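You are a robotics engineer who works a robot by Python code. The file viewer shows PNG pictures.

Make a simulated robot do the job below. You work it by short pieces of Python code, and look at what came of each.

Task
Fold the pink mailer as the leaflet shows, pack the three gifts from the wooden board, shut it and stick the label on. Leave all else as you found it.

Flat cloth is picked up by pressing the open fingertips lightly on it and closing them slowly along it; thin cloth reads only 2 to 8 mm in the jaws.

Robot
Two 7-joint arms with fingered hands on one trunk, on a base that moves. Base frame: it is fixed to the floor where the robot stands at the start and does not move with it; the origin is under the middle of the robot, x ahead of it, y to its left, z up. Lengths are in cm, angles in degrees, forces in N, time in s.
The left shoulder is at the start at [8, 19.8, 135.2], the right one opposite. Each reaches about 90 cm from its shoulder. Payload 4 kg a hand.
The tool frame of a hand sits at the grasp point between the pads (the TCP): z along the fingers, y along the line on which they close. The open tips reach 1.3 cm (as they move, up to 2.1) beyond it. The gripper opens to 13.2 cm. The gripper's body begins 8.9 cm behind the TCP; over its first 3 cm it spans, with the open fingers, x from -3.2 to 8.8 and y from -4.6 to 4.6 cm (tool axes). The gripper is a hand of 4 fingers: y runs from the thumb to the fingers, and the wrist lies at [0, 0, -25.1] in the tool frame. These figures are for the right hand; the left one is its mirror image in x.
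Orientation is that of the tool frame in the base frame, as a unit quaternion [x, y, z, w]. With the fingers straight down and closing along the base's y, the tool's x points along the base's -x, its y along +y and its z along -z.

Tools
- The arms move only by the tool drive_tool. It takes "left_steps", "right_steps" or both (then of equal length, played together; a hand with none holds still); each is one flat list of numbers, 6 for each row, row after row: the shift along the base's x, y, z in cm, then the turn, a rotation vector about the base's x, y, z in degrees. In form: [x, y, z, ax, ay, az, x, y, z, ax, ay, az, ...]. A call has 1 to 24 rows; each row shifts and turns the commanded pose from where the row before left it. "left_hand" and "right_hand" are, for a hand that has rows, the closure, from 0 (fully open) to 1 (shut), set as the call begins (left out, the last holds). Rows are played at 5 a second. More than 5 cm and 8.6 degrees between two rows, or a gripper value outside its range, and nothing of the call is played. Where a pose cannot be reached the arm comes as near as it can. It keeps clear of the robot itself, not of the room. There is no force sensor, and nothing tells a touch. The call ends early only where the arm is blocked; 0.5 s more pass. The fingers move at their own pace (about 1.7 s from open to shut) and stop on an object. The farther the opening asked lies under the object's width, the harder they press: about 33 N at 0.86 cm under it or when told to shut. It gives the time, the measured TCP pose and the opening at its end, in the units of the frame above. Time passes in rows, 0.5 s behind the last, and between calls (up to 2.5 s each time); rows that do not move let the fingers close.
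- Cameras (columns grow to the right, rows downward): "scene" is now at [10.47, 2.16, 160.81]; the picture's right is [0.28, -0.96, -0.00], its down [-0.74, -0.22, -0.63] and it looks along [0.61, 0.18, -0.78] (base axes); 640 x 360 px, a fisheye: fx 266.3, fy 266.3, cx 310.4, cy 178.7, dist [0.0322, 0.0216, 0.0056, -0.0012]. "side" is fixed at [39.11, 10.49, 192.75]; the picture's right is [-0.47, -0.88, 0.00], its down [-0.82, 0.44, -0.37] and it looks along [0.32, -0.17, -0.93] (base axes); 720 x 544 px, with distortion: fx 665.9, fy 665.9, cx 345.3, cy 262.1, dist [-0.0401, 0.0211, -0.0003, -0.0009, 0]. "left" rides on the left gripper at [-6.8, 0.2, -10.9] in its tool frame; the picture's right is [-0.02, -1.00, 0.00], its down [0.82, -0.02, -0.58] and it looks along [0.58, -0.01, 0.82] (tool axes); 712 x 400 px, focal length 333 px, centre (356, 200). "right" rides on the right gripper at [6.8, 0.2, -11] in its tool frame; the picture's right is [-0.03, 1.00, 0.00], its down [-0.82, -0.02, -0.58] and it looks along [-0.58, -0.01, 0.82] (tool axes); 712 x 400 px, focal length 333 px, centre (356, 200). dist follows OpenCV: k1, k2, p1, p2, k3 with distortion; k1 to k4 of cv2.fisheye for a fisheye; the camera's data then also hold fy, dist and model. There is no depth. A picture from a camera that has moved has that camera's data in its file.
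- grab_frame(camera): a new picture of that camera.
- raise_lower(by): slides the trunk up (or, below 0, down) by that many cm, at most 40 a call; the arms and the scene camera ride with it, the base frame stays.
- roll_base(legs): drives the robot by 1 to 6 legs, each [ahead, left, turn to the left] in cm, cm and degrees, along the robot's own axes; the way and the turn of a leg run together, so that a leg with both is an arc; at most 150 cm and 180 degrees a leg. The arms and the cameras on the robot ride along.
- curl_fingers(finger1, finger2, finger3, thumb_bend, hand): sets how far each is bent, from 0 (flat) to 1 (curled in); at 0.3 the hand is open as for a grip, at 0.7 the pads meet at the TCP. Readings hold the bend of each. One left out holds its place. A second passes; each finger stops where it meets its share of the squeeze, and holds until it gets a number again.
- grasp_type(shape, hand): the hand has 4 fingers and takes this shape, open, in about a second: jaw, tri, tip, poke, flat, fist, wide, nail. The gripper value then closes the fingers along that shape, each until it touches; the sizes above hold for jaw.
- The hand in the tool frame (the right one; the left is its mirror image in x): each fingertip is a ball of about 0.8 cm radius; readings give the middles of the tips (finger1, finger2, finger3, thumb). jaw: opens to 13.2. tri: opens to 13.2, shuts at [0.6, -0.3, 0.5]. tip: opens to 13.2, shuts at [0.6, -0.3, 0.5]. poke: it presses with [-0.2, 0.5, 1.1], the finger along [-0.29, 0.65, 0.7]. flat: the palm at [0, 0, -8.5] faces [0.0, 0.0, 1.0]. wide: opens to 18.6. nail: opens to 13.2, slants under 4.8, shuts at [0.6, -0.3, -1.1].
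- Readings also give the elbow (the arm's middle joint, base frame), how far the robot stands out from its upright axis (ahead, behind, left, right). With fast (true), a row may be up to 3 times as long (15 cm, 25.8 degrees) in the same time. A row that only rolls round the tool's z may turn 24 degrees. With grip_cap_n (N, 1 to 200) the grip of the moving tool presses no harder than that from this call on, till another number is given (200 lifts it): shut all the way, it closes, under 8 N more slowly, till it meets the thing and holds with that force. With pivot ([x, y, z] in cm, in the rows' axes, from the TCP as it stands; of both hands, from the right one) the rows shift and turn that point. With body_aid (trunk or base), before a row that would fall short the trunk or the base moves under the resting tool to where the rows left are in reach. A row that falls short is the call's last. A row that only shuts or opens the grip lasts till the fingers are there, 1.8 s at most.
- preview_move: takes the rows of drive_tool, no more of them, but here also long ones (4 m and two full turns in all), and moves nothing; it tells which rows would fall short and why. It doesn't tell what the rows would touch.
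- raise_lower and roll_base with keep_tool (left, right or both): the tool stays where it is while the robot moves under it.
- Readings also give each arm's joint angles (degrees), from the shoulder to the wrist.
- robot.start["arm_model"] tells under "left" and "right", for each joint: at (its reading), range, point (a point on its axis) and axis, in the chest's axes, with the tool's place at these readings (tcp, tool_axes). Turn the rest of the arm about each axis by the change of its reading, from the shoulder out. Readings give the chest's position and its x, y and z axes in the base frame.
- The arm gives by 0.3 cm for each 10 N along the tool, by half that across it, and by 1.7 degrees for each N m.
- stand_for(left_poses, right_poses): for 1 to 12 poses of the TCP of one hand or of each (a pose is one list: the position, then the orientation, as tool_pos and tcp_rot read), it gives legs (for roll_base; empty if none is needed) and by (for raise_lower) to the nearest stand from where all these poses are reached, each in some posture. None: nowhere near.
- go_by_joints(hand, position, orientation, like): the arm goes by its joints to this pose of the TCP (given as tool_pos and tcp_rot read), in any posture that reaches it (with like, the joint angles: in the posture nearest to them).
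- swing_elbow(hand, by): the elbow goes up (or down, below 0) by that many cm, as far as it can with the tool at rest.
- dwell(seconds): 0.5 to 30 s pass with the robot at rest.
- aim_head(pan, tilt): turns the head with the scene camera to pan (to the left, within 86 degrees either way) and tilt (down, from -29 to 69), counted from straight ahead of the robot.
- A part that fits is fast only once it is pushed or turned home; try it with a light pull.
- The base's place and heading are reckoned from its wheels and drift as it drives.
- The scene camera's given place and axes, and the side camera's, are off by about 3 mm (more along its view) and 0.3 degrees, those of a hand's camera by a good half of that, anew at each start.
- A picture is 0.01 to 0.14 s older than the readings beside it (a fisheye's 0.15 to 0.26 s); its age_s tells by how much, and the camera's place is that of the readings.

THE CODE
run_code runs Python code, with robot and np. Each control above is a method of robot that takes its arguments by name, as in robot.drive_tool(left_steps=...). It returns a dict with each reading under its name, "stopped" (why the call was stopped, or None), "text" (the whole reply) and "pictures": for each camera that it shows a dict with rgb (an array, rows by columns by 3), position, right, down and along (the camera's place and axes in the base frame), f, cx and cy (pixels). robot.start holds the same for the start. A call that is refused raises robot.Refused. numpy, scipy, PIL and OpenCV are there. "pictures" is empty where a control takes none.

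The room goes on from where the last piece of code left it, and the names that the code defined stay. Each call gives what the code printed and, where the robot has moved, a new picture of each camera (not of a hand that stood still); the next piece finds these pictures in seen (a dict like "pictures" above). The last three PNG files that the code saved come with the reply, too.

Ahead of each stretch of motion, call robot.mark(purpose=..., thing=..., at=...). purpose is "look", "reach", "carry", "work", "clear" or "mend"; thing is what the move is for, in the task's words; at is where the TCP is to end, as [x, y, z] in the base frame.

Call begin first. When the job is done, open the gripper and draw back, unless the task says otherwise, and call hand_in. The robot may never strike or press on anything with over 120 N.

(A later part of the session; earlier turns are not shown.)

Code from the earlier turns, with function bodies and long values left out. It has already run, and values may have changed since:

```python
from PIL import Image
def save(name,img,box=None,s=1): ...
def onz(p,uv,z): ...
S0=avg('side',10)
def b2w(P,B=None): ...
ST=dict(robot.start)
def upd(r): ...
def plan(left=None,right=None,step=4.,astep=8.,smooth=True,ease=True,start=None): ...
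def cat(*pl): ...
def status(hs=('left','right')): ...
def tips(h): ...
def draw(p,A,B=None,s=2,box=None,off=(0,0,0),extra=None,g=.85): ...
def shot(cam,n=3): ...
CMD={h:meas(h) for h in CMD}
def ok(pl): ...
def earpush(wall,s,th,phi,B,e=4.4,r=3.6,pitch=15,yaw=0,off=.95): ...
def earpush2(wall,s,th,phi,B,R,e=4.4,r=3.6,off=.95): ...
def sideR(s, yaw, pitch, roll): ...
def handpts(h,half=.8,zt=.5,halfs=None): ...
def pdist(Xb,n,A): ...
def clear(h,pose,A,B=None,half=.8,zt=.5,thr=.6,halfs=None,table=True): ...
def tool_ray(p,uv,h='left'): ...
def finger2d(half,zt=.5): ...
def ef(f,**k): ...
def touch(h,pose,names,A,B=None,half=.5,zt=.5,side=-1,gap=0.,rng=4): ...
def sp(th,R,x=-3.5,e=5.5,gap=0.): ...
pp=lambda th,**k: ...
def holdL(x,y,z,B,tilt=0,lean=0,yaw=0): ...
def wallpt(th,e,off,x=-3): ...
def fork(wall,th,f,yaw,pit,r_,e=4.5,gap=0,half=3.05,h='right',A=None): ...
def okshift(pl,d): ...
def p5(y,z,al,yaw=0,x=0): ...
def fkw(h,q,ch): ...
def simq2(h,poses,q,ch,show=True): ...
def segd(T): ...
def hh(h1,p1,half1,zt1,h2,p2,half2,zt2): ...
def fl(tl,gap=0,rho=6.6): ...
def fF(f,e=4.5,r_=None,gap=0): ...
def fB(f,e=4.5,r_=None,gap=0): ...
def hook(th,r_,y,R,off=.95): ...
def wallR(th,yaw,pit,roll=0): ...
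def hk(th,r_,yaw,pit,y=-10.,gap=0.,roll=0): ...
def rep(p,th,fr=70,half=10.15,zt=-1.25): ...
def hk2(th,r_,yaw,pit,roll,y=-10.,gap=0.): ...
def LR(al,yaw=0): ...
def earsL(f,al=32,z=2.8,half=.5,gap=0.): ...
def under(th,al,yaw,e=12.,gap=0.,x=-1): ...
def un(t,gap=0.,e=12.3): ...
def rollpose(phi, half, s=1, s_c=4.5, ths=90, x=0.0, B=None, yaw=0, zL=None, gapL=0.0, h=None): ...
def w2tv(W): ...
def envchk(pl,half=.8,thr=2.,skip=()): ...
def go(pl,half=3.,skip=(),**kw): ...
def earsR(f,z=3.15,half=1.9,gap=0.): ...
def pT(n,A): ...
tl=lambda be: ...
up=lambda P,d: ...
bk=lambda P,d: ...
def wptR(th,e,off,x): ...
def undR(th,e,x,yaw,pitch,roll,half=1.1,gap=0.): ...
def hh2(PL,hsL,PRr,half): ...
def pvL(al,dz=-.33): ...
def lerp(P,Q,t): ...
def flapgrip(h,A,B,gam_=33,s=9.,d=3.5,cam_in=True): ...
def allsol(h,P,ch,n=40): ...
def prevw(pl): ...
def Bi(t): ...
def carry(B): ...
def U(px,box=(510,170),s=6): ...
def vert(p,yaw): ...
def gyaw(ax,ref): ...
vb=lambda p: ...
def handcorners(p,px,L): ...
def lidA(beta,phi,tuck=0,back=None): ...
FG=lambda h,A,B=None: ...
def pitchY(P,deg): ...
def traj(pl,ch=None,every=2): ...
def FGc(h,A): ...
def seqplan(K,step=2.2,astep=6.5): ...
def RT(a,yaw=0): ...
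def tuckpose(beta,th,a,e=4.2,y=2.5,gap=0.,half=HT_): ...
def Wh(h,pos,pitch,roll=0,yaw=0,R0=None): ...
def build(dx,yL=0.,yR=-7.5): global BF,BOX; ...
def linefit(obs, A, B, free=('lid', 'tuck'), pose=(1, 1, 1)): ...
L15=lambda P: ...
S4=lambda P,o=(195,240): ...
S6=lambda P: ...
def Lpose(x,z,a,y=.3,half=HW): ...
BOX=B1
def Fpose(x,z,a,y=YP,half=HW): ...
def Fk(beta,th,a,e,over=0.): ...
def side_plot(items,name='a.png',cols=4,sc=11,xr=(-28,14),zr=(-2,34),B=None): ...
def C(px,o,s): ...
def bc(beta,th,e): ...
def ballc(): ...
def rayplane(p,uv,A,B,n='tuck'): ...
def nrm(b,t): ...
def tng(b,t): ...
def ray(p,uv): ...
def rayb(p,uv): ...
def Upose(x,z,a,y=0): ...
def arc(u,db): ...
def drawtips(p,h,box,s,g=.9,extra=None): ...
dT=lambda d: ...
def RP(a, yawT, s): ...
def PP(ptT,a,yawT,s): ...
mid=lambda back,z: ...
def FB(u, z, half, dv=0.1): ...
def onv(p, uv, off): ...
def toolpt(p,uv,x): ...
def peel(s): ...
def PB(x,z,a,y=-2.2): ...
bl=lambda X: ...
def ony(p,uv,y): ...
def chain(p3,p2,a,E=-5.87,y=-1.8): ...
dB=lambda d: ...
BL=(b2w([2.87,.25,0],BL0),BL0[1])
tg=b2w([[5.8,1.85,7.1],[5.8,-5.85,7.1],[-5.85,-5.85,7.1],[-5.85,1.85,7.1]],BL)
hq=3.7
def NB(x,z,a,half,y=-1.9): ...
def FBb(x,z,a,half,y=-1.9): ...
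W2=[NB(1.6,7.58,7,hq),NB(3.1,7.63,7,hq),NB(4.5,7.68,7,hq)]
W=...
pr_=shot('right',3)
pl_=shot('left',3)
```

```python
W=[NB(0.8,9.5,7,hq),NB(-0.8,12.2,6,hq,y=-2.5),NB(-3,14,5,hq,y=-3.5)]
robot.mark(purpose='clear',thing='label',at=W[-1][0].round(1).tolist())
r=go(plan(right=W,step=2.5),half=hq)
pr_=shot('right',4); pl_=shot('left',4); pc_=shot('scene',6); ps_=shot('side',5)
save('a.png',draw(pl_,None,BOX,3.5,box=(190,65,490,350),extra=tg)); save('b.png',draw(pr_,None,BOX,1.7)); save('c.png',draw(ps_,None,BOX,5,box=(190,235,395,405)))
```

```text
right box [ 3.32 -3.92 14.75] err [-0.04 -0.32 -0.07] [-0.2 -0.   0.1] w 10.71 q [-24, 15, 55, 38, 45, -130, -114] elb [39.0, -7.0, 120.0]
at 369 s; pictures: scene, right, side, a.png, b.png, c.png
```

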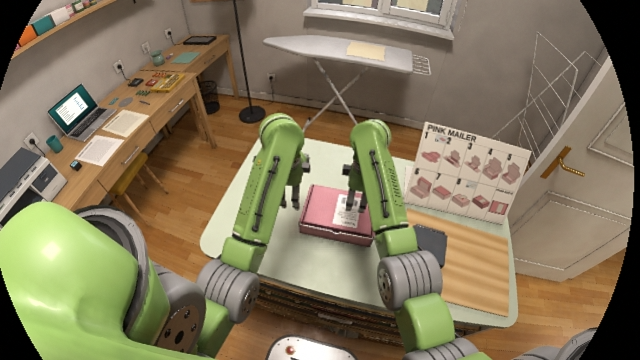

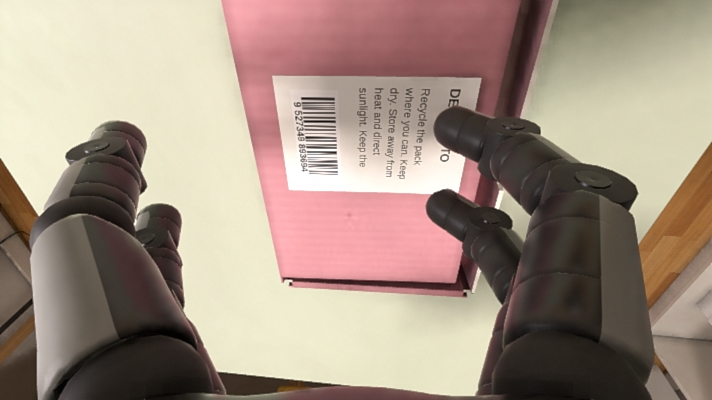

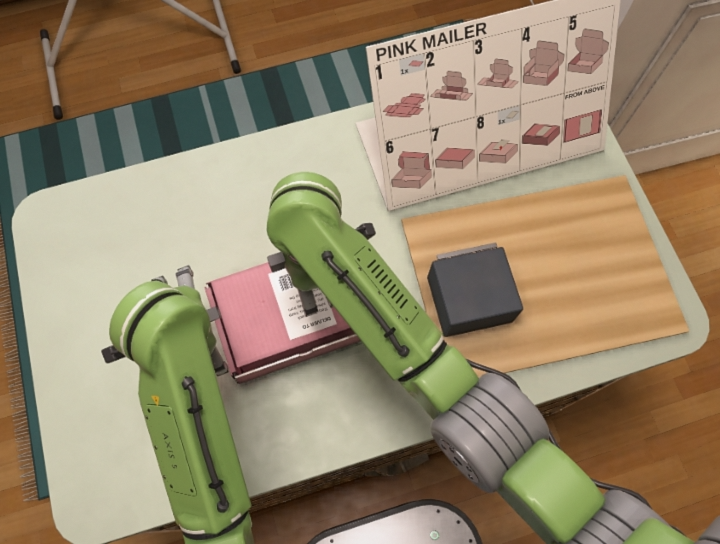

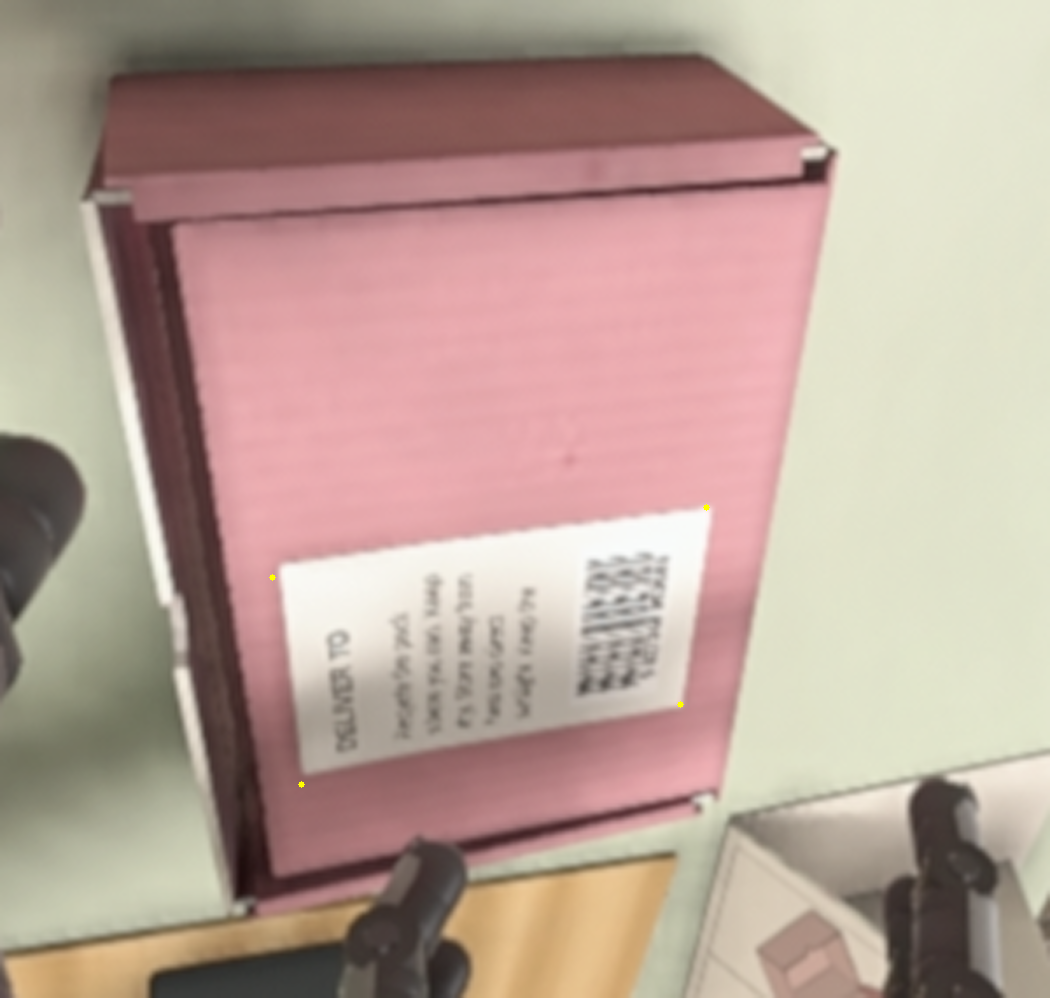

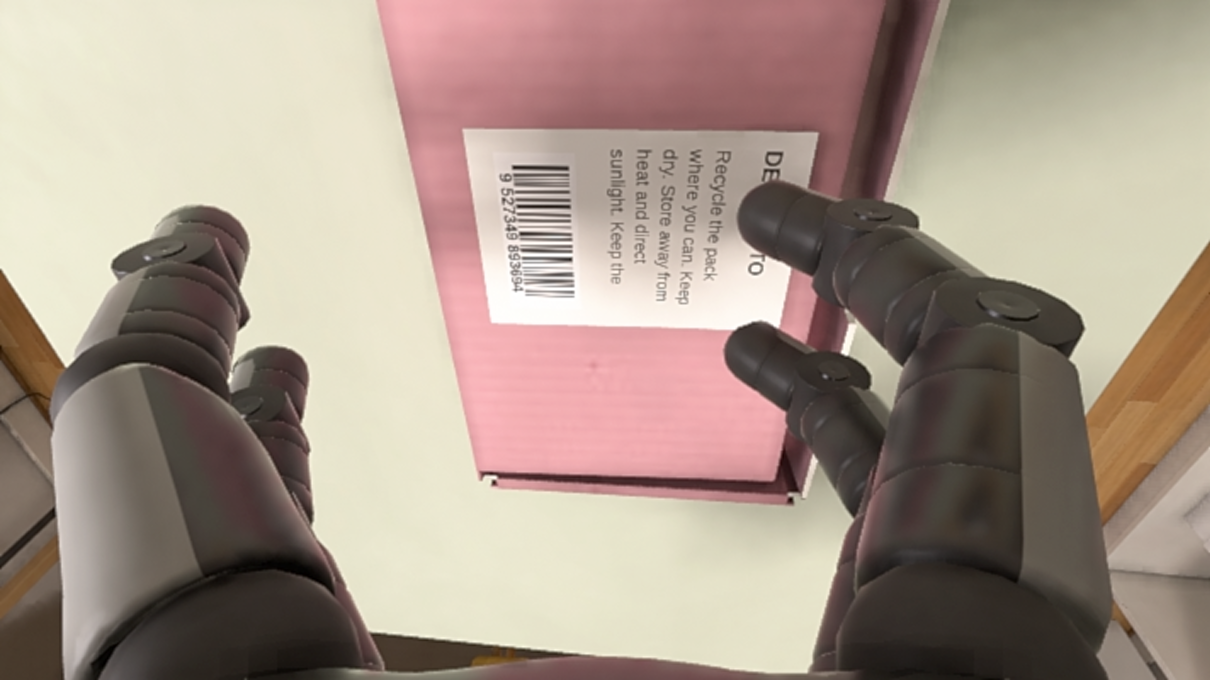

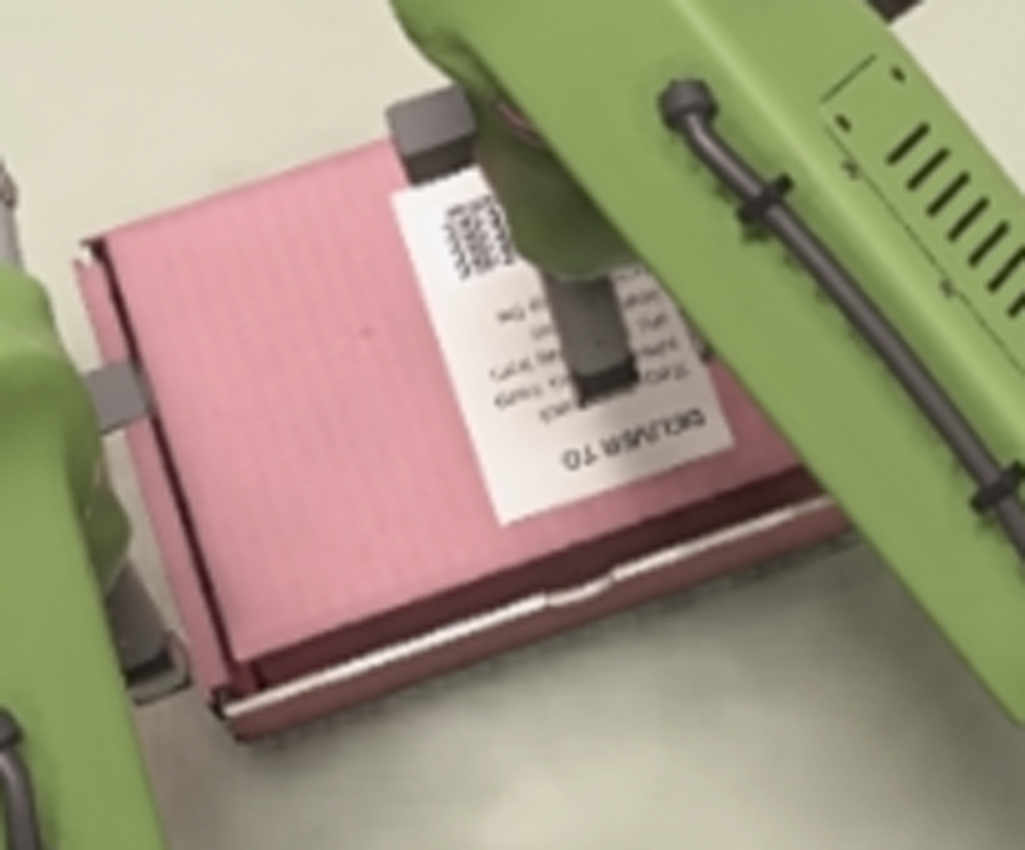

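```python
Z=85.85+7.05
print('right',[bl(onz(pr_,C(q,(0,0),1.7),Z)[0])[:2].tolist() for q in[(378,0),(478,470),(948,0),(808,490),(846,340),(492,486),(794,502)]])
print('left',[bl(onz(pl_,C(q,(190,65),3.5),Z)[0])[:2].tolist() for q in[(84,203),(160,600),(232,900),(832,184),(720,795),(134,180),(820,138)]])
def TB(x,z,y=.2,a=0): R=RP(a,BL[1],-1); return (b2w([x,y,z],BL),R)
S0_=TB(-.2,9.5); S1_=TB(-.2,5.4)
pl=plan(right=[TB(-.1,12.5,y=-1.5,a=2),S0_,S1_],step=1.8); print(len(pl['right']),prevw(pl)); print([hh('left',CMD['left'],6.7,.5,'right',w,10.1,-1.3)[2] for w in pl['right']])
print(clear('right',S1_,{**lidA(0,90,85,back=87.5)},B=(b2w([-.1,0,0],BL),BL[1]),half=10.1,zt=-1.3,thr=1.5))
```

```text
right [[7.68, -9.41], [7.85, 10.69], [-8.36, -9.13], [-8.21, 10.95], [-8.09, 2.2], [7.3, 11.84], [-7.71, 11.87]]
left [[-8.35, 11.77], [-8.52, 1.67], [-8.32, -10.4], [7.97, 10.92], [7.78, -10.86], [-7.37, 12.16], [7.45, 12.06]]
7 every row is in reach
right fingertips at the last pose, as now bent (base frame): [[66.3, 2.5, 90.6], [66.8, 6.0, 90.6], [78.9, 4.6, 91.1], [78.4, 0.9, 91.2]]
[6.3, 5.7, 4.5, 3.5, 3.3, 3.0, 2.9]
{'front': ('f2d', 0.8), 'back': ('f3d', 0.8), 'lid': ('f3d', 0.8)}
at 369 s; pictures: scene, side
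```

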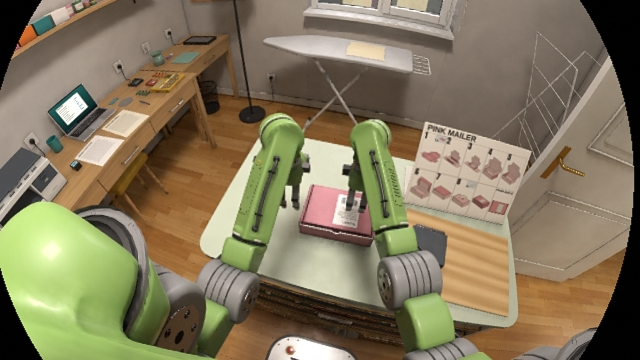

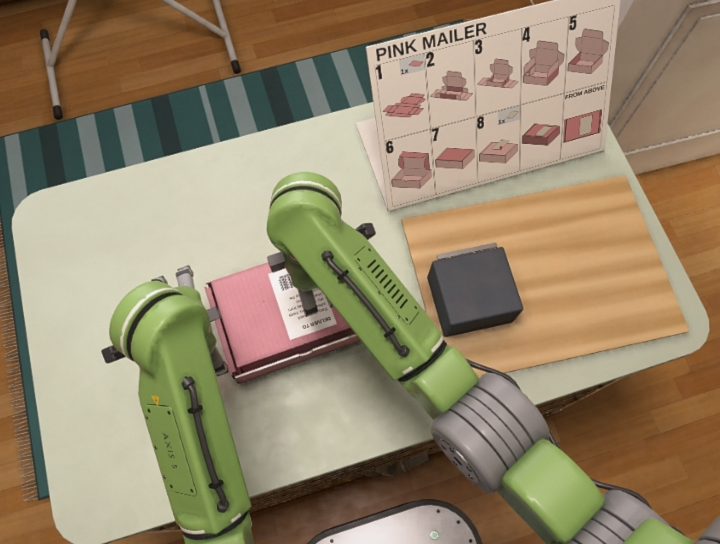

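```python
S0_=TB(-.25,9.8); S1_=TB(-.25,5.4)
robot.mark(purpose='mend',thing='back wall of the pink mailer',at=S1_[0].round(1).tolist())
r=go(plan(right=[TB(-.1,12.5,y=-1.5,a=2),S0_],step=1.1),half=8,right_hand=0.); ft=np.array(ST['right_fingertips']); print(ft)
assert np.abs(ft[:,1]).min()>9.6
r=go(plan(right=[S1_],step=1.5),half=10); print(bl(tips('right')))
pr_=shot('right',3); pl_=shot('left',3)
save('a.png',draw(pl_,None,BOX,3,box=(160,65,520,380)))
```

```text
right box [ 2.7  -0.09  9.88] err [ 0.13 -0.22  0.08] [0.2 0.1 0. ] w 18.47 q [-27, 23, 44, 32, 42, -122, -114] elb [41.0, -5.0, 120.0]
[[  1.85  10.29  -1.31]
 [ -1.82  10.23  -1.23]
 [ -1.81 -10.11  -1.16]
 [  1.95 -10.07  -1.4 ]]
right box [2.44 0.   5.34] err [-0.13 -0.12 -0.06] [0.2 0.1 0. ] w 18.47 q [-27, 24, 37, 32, 38, -114, -119] elb [41.0, -5.0, 118.0]
[[-10.66  -1.79   6.66]
 [-10.61   1.88   6.59]
 [  9.73   1.89   6.49]
 [  9.7   -1.87   6.72]]
at 372 s; pictures: scene, right, side, a.png
```

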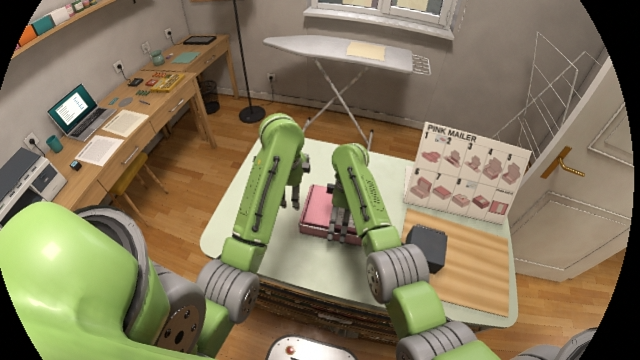

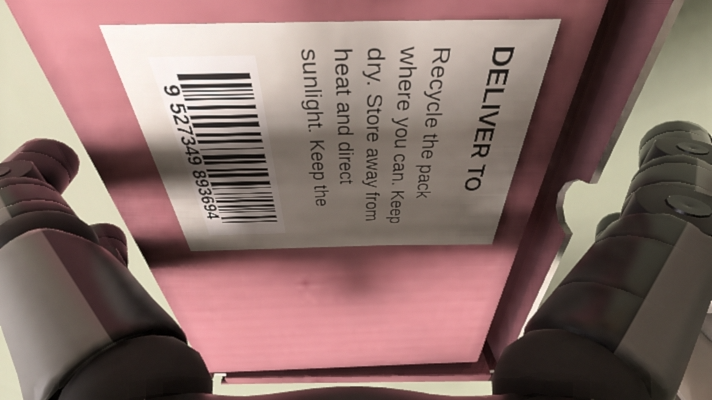

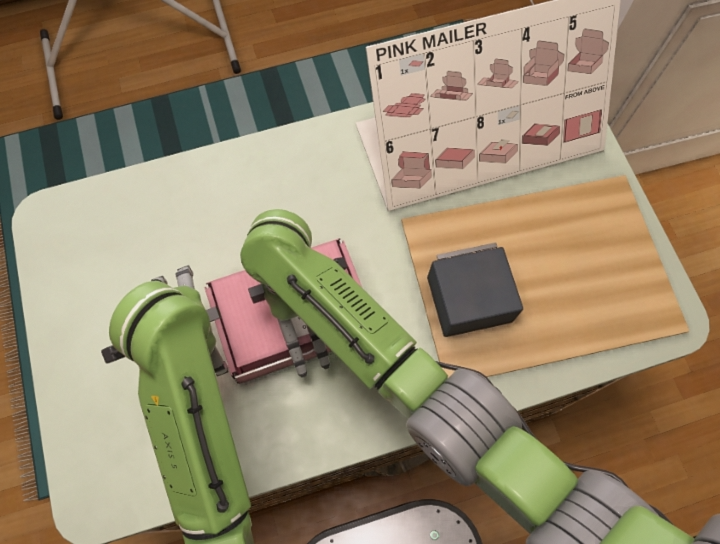

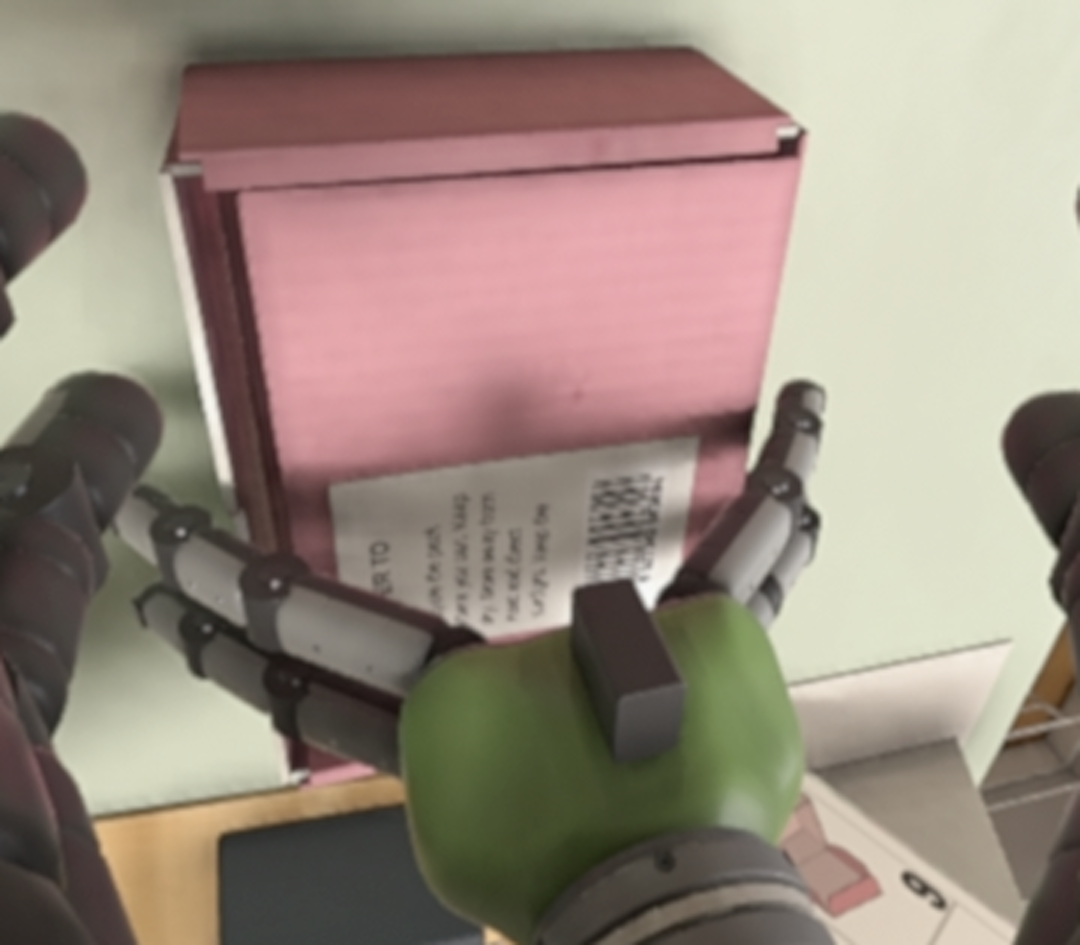

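```python
S2_=TB(-.05,5.4)
robot.mark(purpose='mend',thing='back wall of the pink mailer',at=S2_[0].round(1).tolist())
r=go({'right':[S2_]*8},half=9,right_hand=1-14.9/18.6,grip_cap_n=14); print(bl(tips('right')),ST['right_fingertips'])
pr_=shot('right',3); pl_=shot('left',3)
save('a.png',draw(pl_,None,BOX,3,box=(160,65,520,380)))
```

```text
right box [ 2.74 -0.07  5.45] err [-0.03 -0.19  0.05] [ 0.2 -0.1  0.1] w 16.08 q [-27, 25, 36, 31, 38, -114, -119] elb [41.0, -5.0, 118.0]
[[-8.2  -1.8   5.66]
 [-8.28  1.71  5.52]
 [ 8.19  1.87  5.65]
 [ 8.06 -1.81  5.56]] [[1.79, 8.13, -0.23], [-1.72, 8.2, -0.07], [-1.84, -8.27, -0.18], [1.84, -8.13, -0.11]]
at 374 s; pictures: scene, right, side, a.png
```

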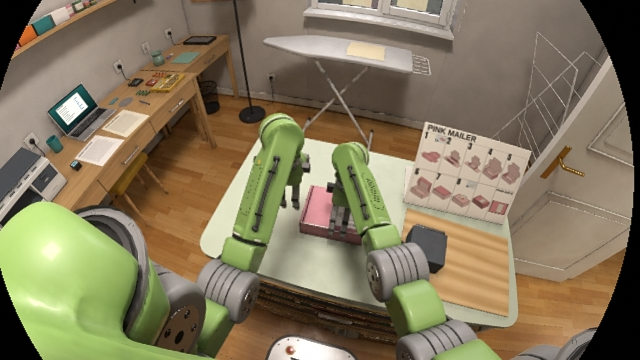

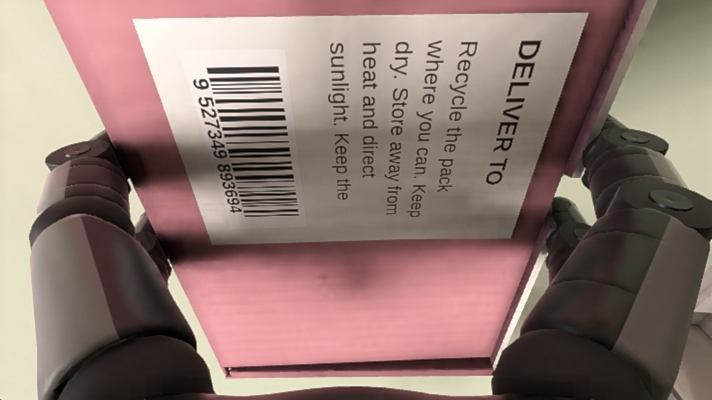

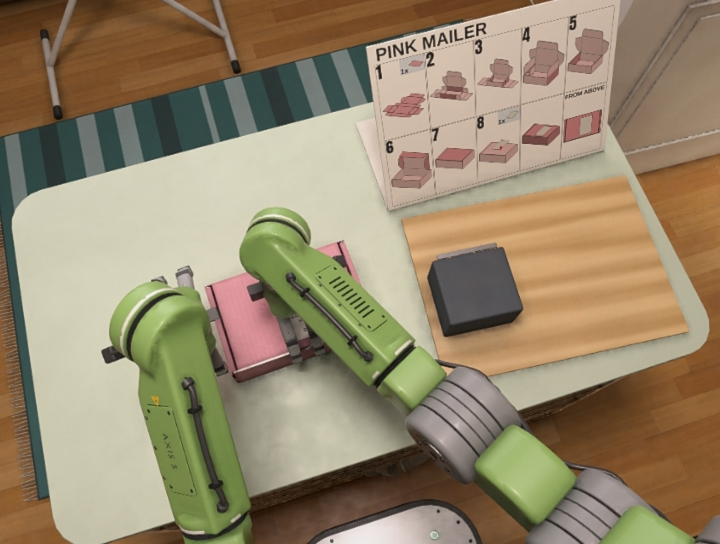

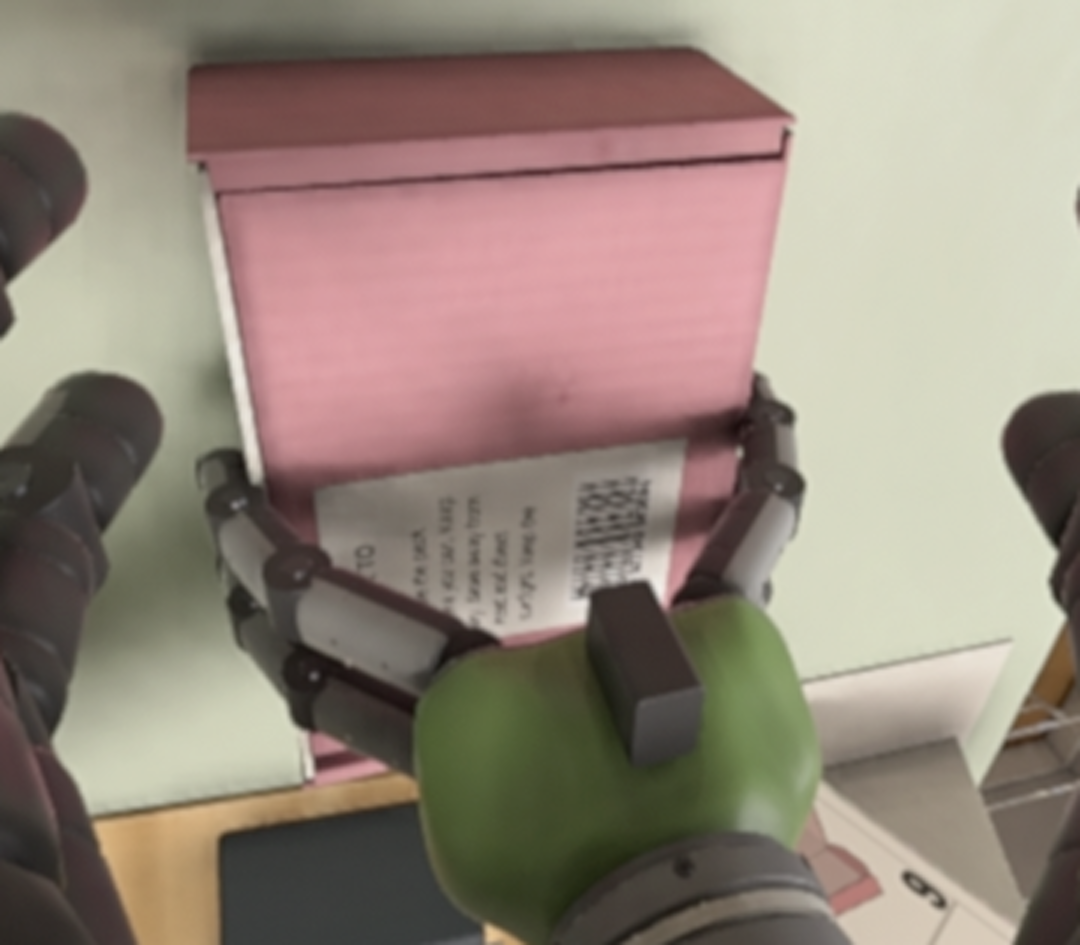

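```python
E_=TB(-7,23,y=-17,a=8)
robot.mark(purpose='clear',thing='pink mailer',at=E_[0].round(1).tolist())
pl=cat({'right':[S2_]*3},plan(right=[TB(-.05,8),TB(-.3,12),TB(-3,19,y=-6,a=3),E_],step=3.5)); traj(pl,every=4)
r=go(pl,half=10,right_hand=0.,grip_cap_n=200)
pr_=shot('right',4); pl_=shot('left',4); pc_=shot('scene',6); ps_=shot('side',6)
save('a.png',draw(pl_,None,BOX,3.5,box=(190,65,490,350))); save('b.png',draw(pr_,None,BOX,1.7)); save('c.png',draw(ps_,None,BOX,5,box=(190,225,400,405)))
```

```text
right
0 [-27, 26, 35, 31, 37, -113, -119] dq 1 j3pt [ 15. -16. -15.] elb [ 29.  -9. -20.] wr [ 56.   5. -22.]
4 [-27, 24, 44, 31, 42, -122, -114] dq 6 j3pt [ 14. -17. -15.] elb [ 29.  -9. -18.] wr [ 56.   5. -17.]
8 [-22, 4, 73, 37, 56, -144, -105] dq 7 j3pt [  9. -19. -17.] elb [ 25. -13. -17.] wr [52. -2. -8.]
12 [-11, -17, 89, 50, 62, -151, -111] dq 3 j3pt [  3. -21. -16.] elb [ 20. -18. -18.] wr [ 47. -12.  -5.]
right box [ -4.51 -17.11  22.98] err [ 0.1  -0.21 -0.02] [ 0.2  0.5 -0. ] w 18.51 q [-10, -17, 89, 50, 63, -152, -110] elb [30.0, -12.0, 121.0]
at 378 s; pictures: scene, right, side, a.png, b.png, c.png
```

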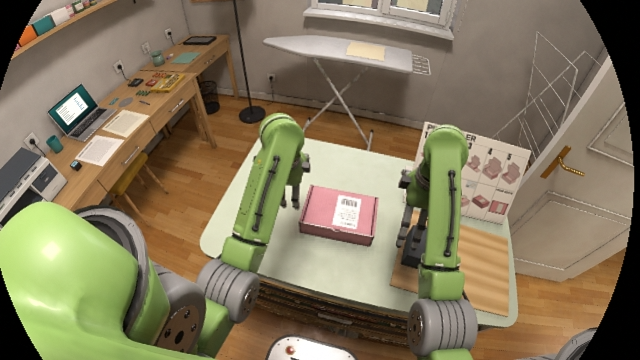

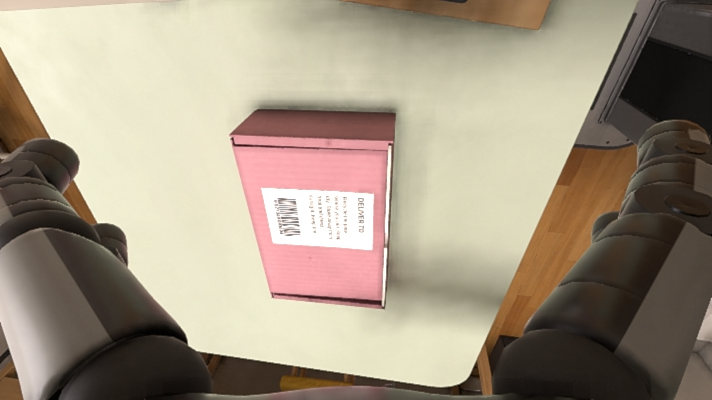

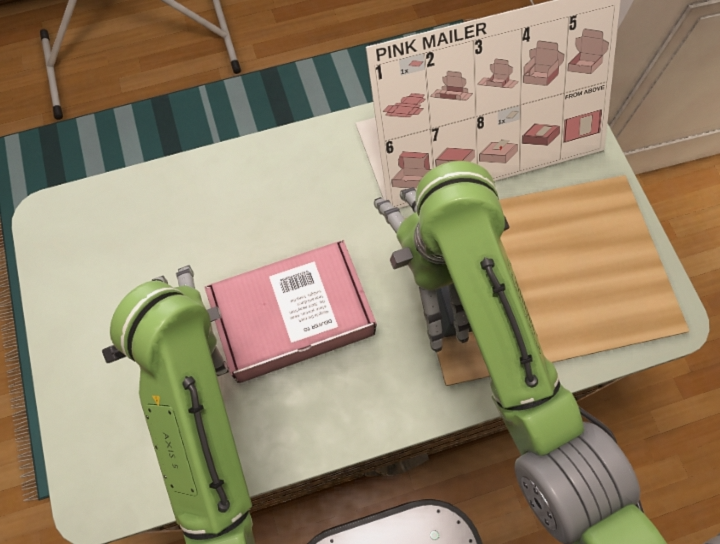

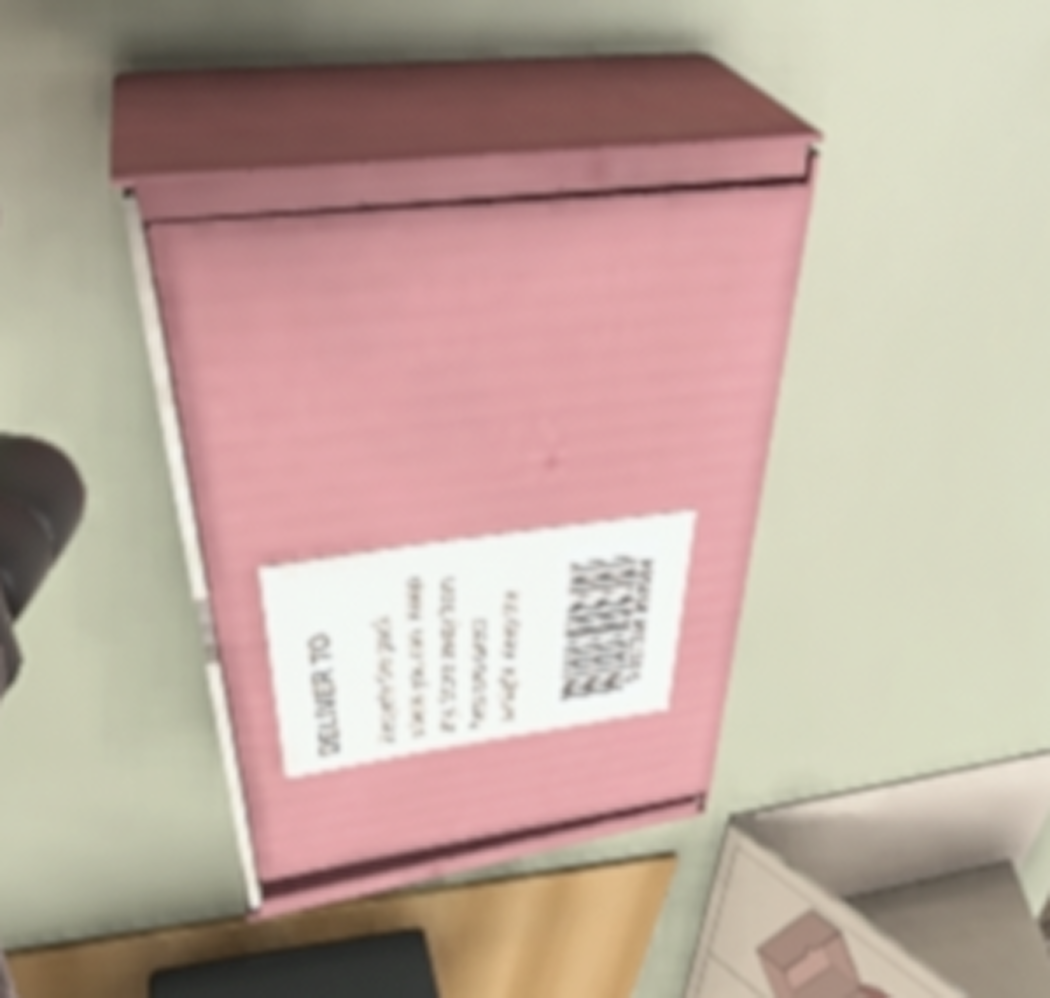

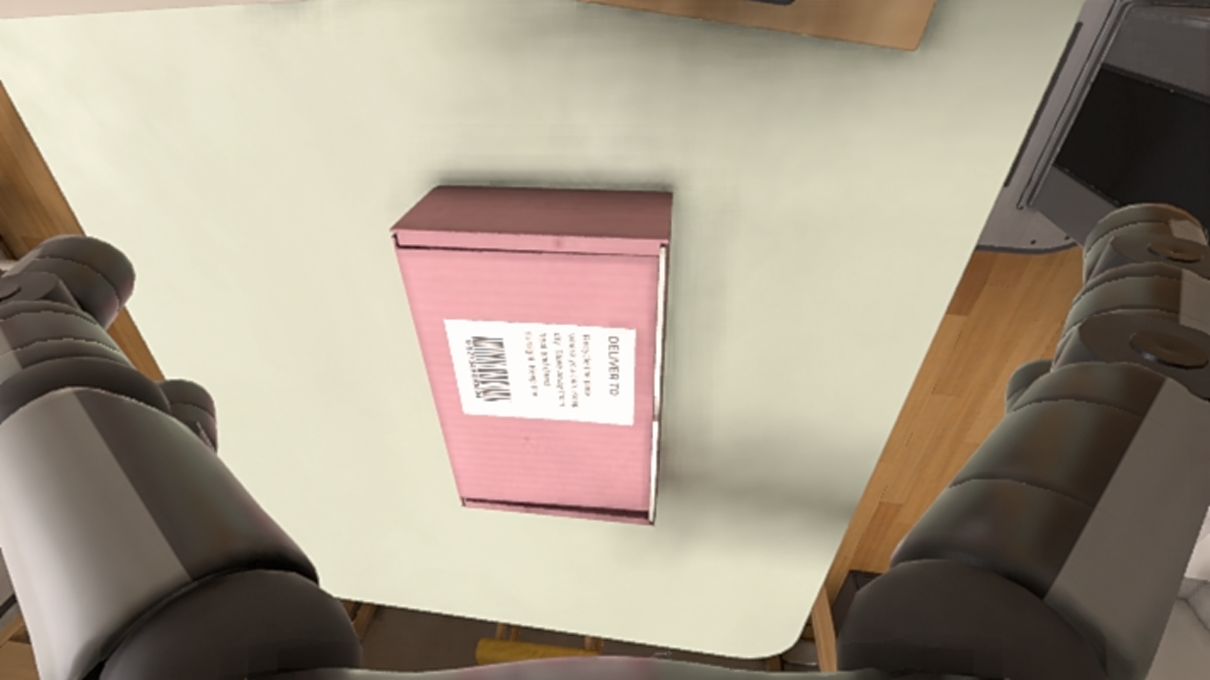

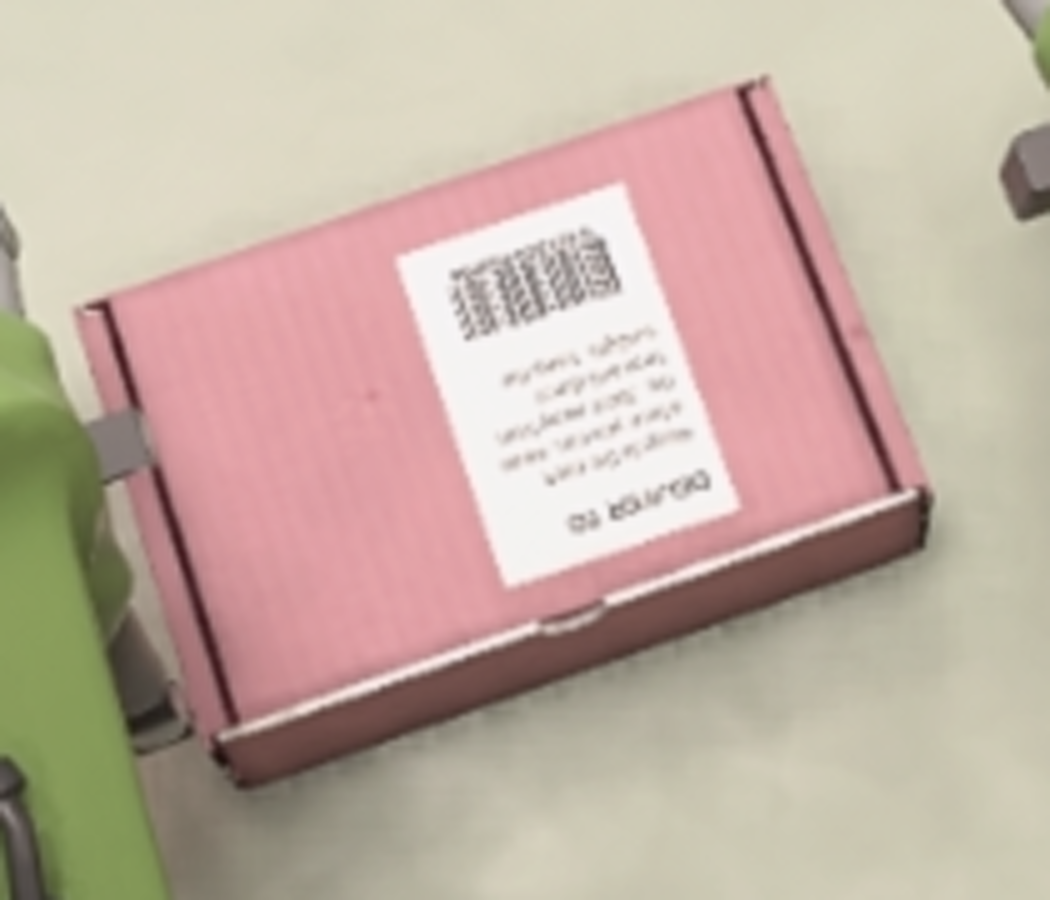

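```python
ps_=shot('side',6)
o=(190,225)
bx=np.array([bl(onz(ps_,C(q,o,5),Z)[0])[:2] for q in[(75,311),(768,75),(927,488),(208,740)]]); lb=np.array([bl(onz(ps_,C(q,o,5),Z-.15)[0])[:2] for q in[(396,258),(625,182),(741,508),(508,590)]])
an=lambda q: np.degrees(np.arctan2(*((q[0]+q[1]-q[2]-q[3])[::-1])))
print('label centre from box centre',(lb.mean(0)-bx.mean(0)).round(2),'turn',round(an(lb)-an(bx),1))
Image.fromarray(np.hstack([S0['rgb'],ps_['rgb']])).save('a.png')
print(bl(tips('left')),bl(tips('right')))
```

```text
label centre from box centre [-0.25 -2.24] turn -0.5
[[-8.82 15.64 17.32]
 [-8.61 12.1  17.29]
 [ 4.22 12.3  21.56]
 [ 4.19 15.91 21.44]] [[-17.16 -19.    22.9 ]
 [-17.1  -15.43  22.87]
 [  2.97 -15.42  25.5 ]
 [  2.88 -19.12  25.69]]
at 378 s; pictures: a.png
```

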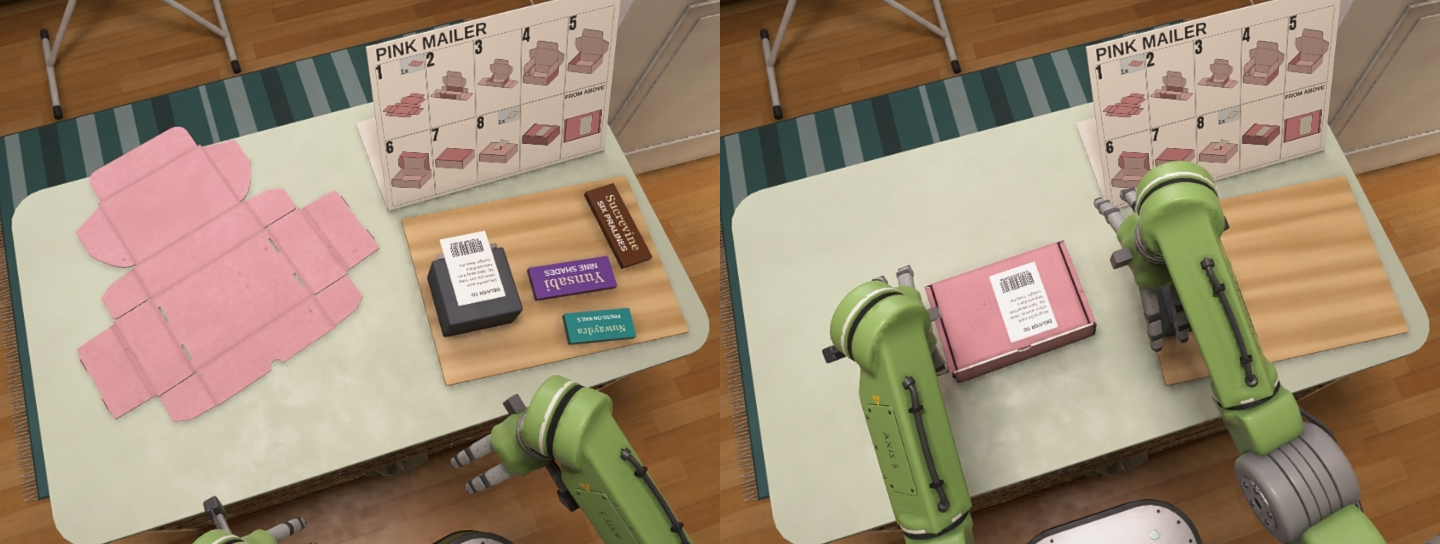

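Request:
hand_in()

```text
Handed in.
```

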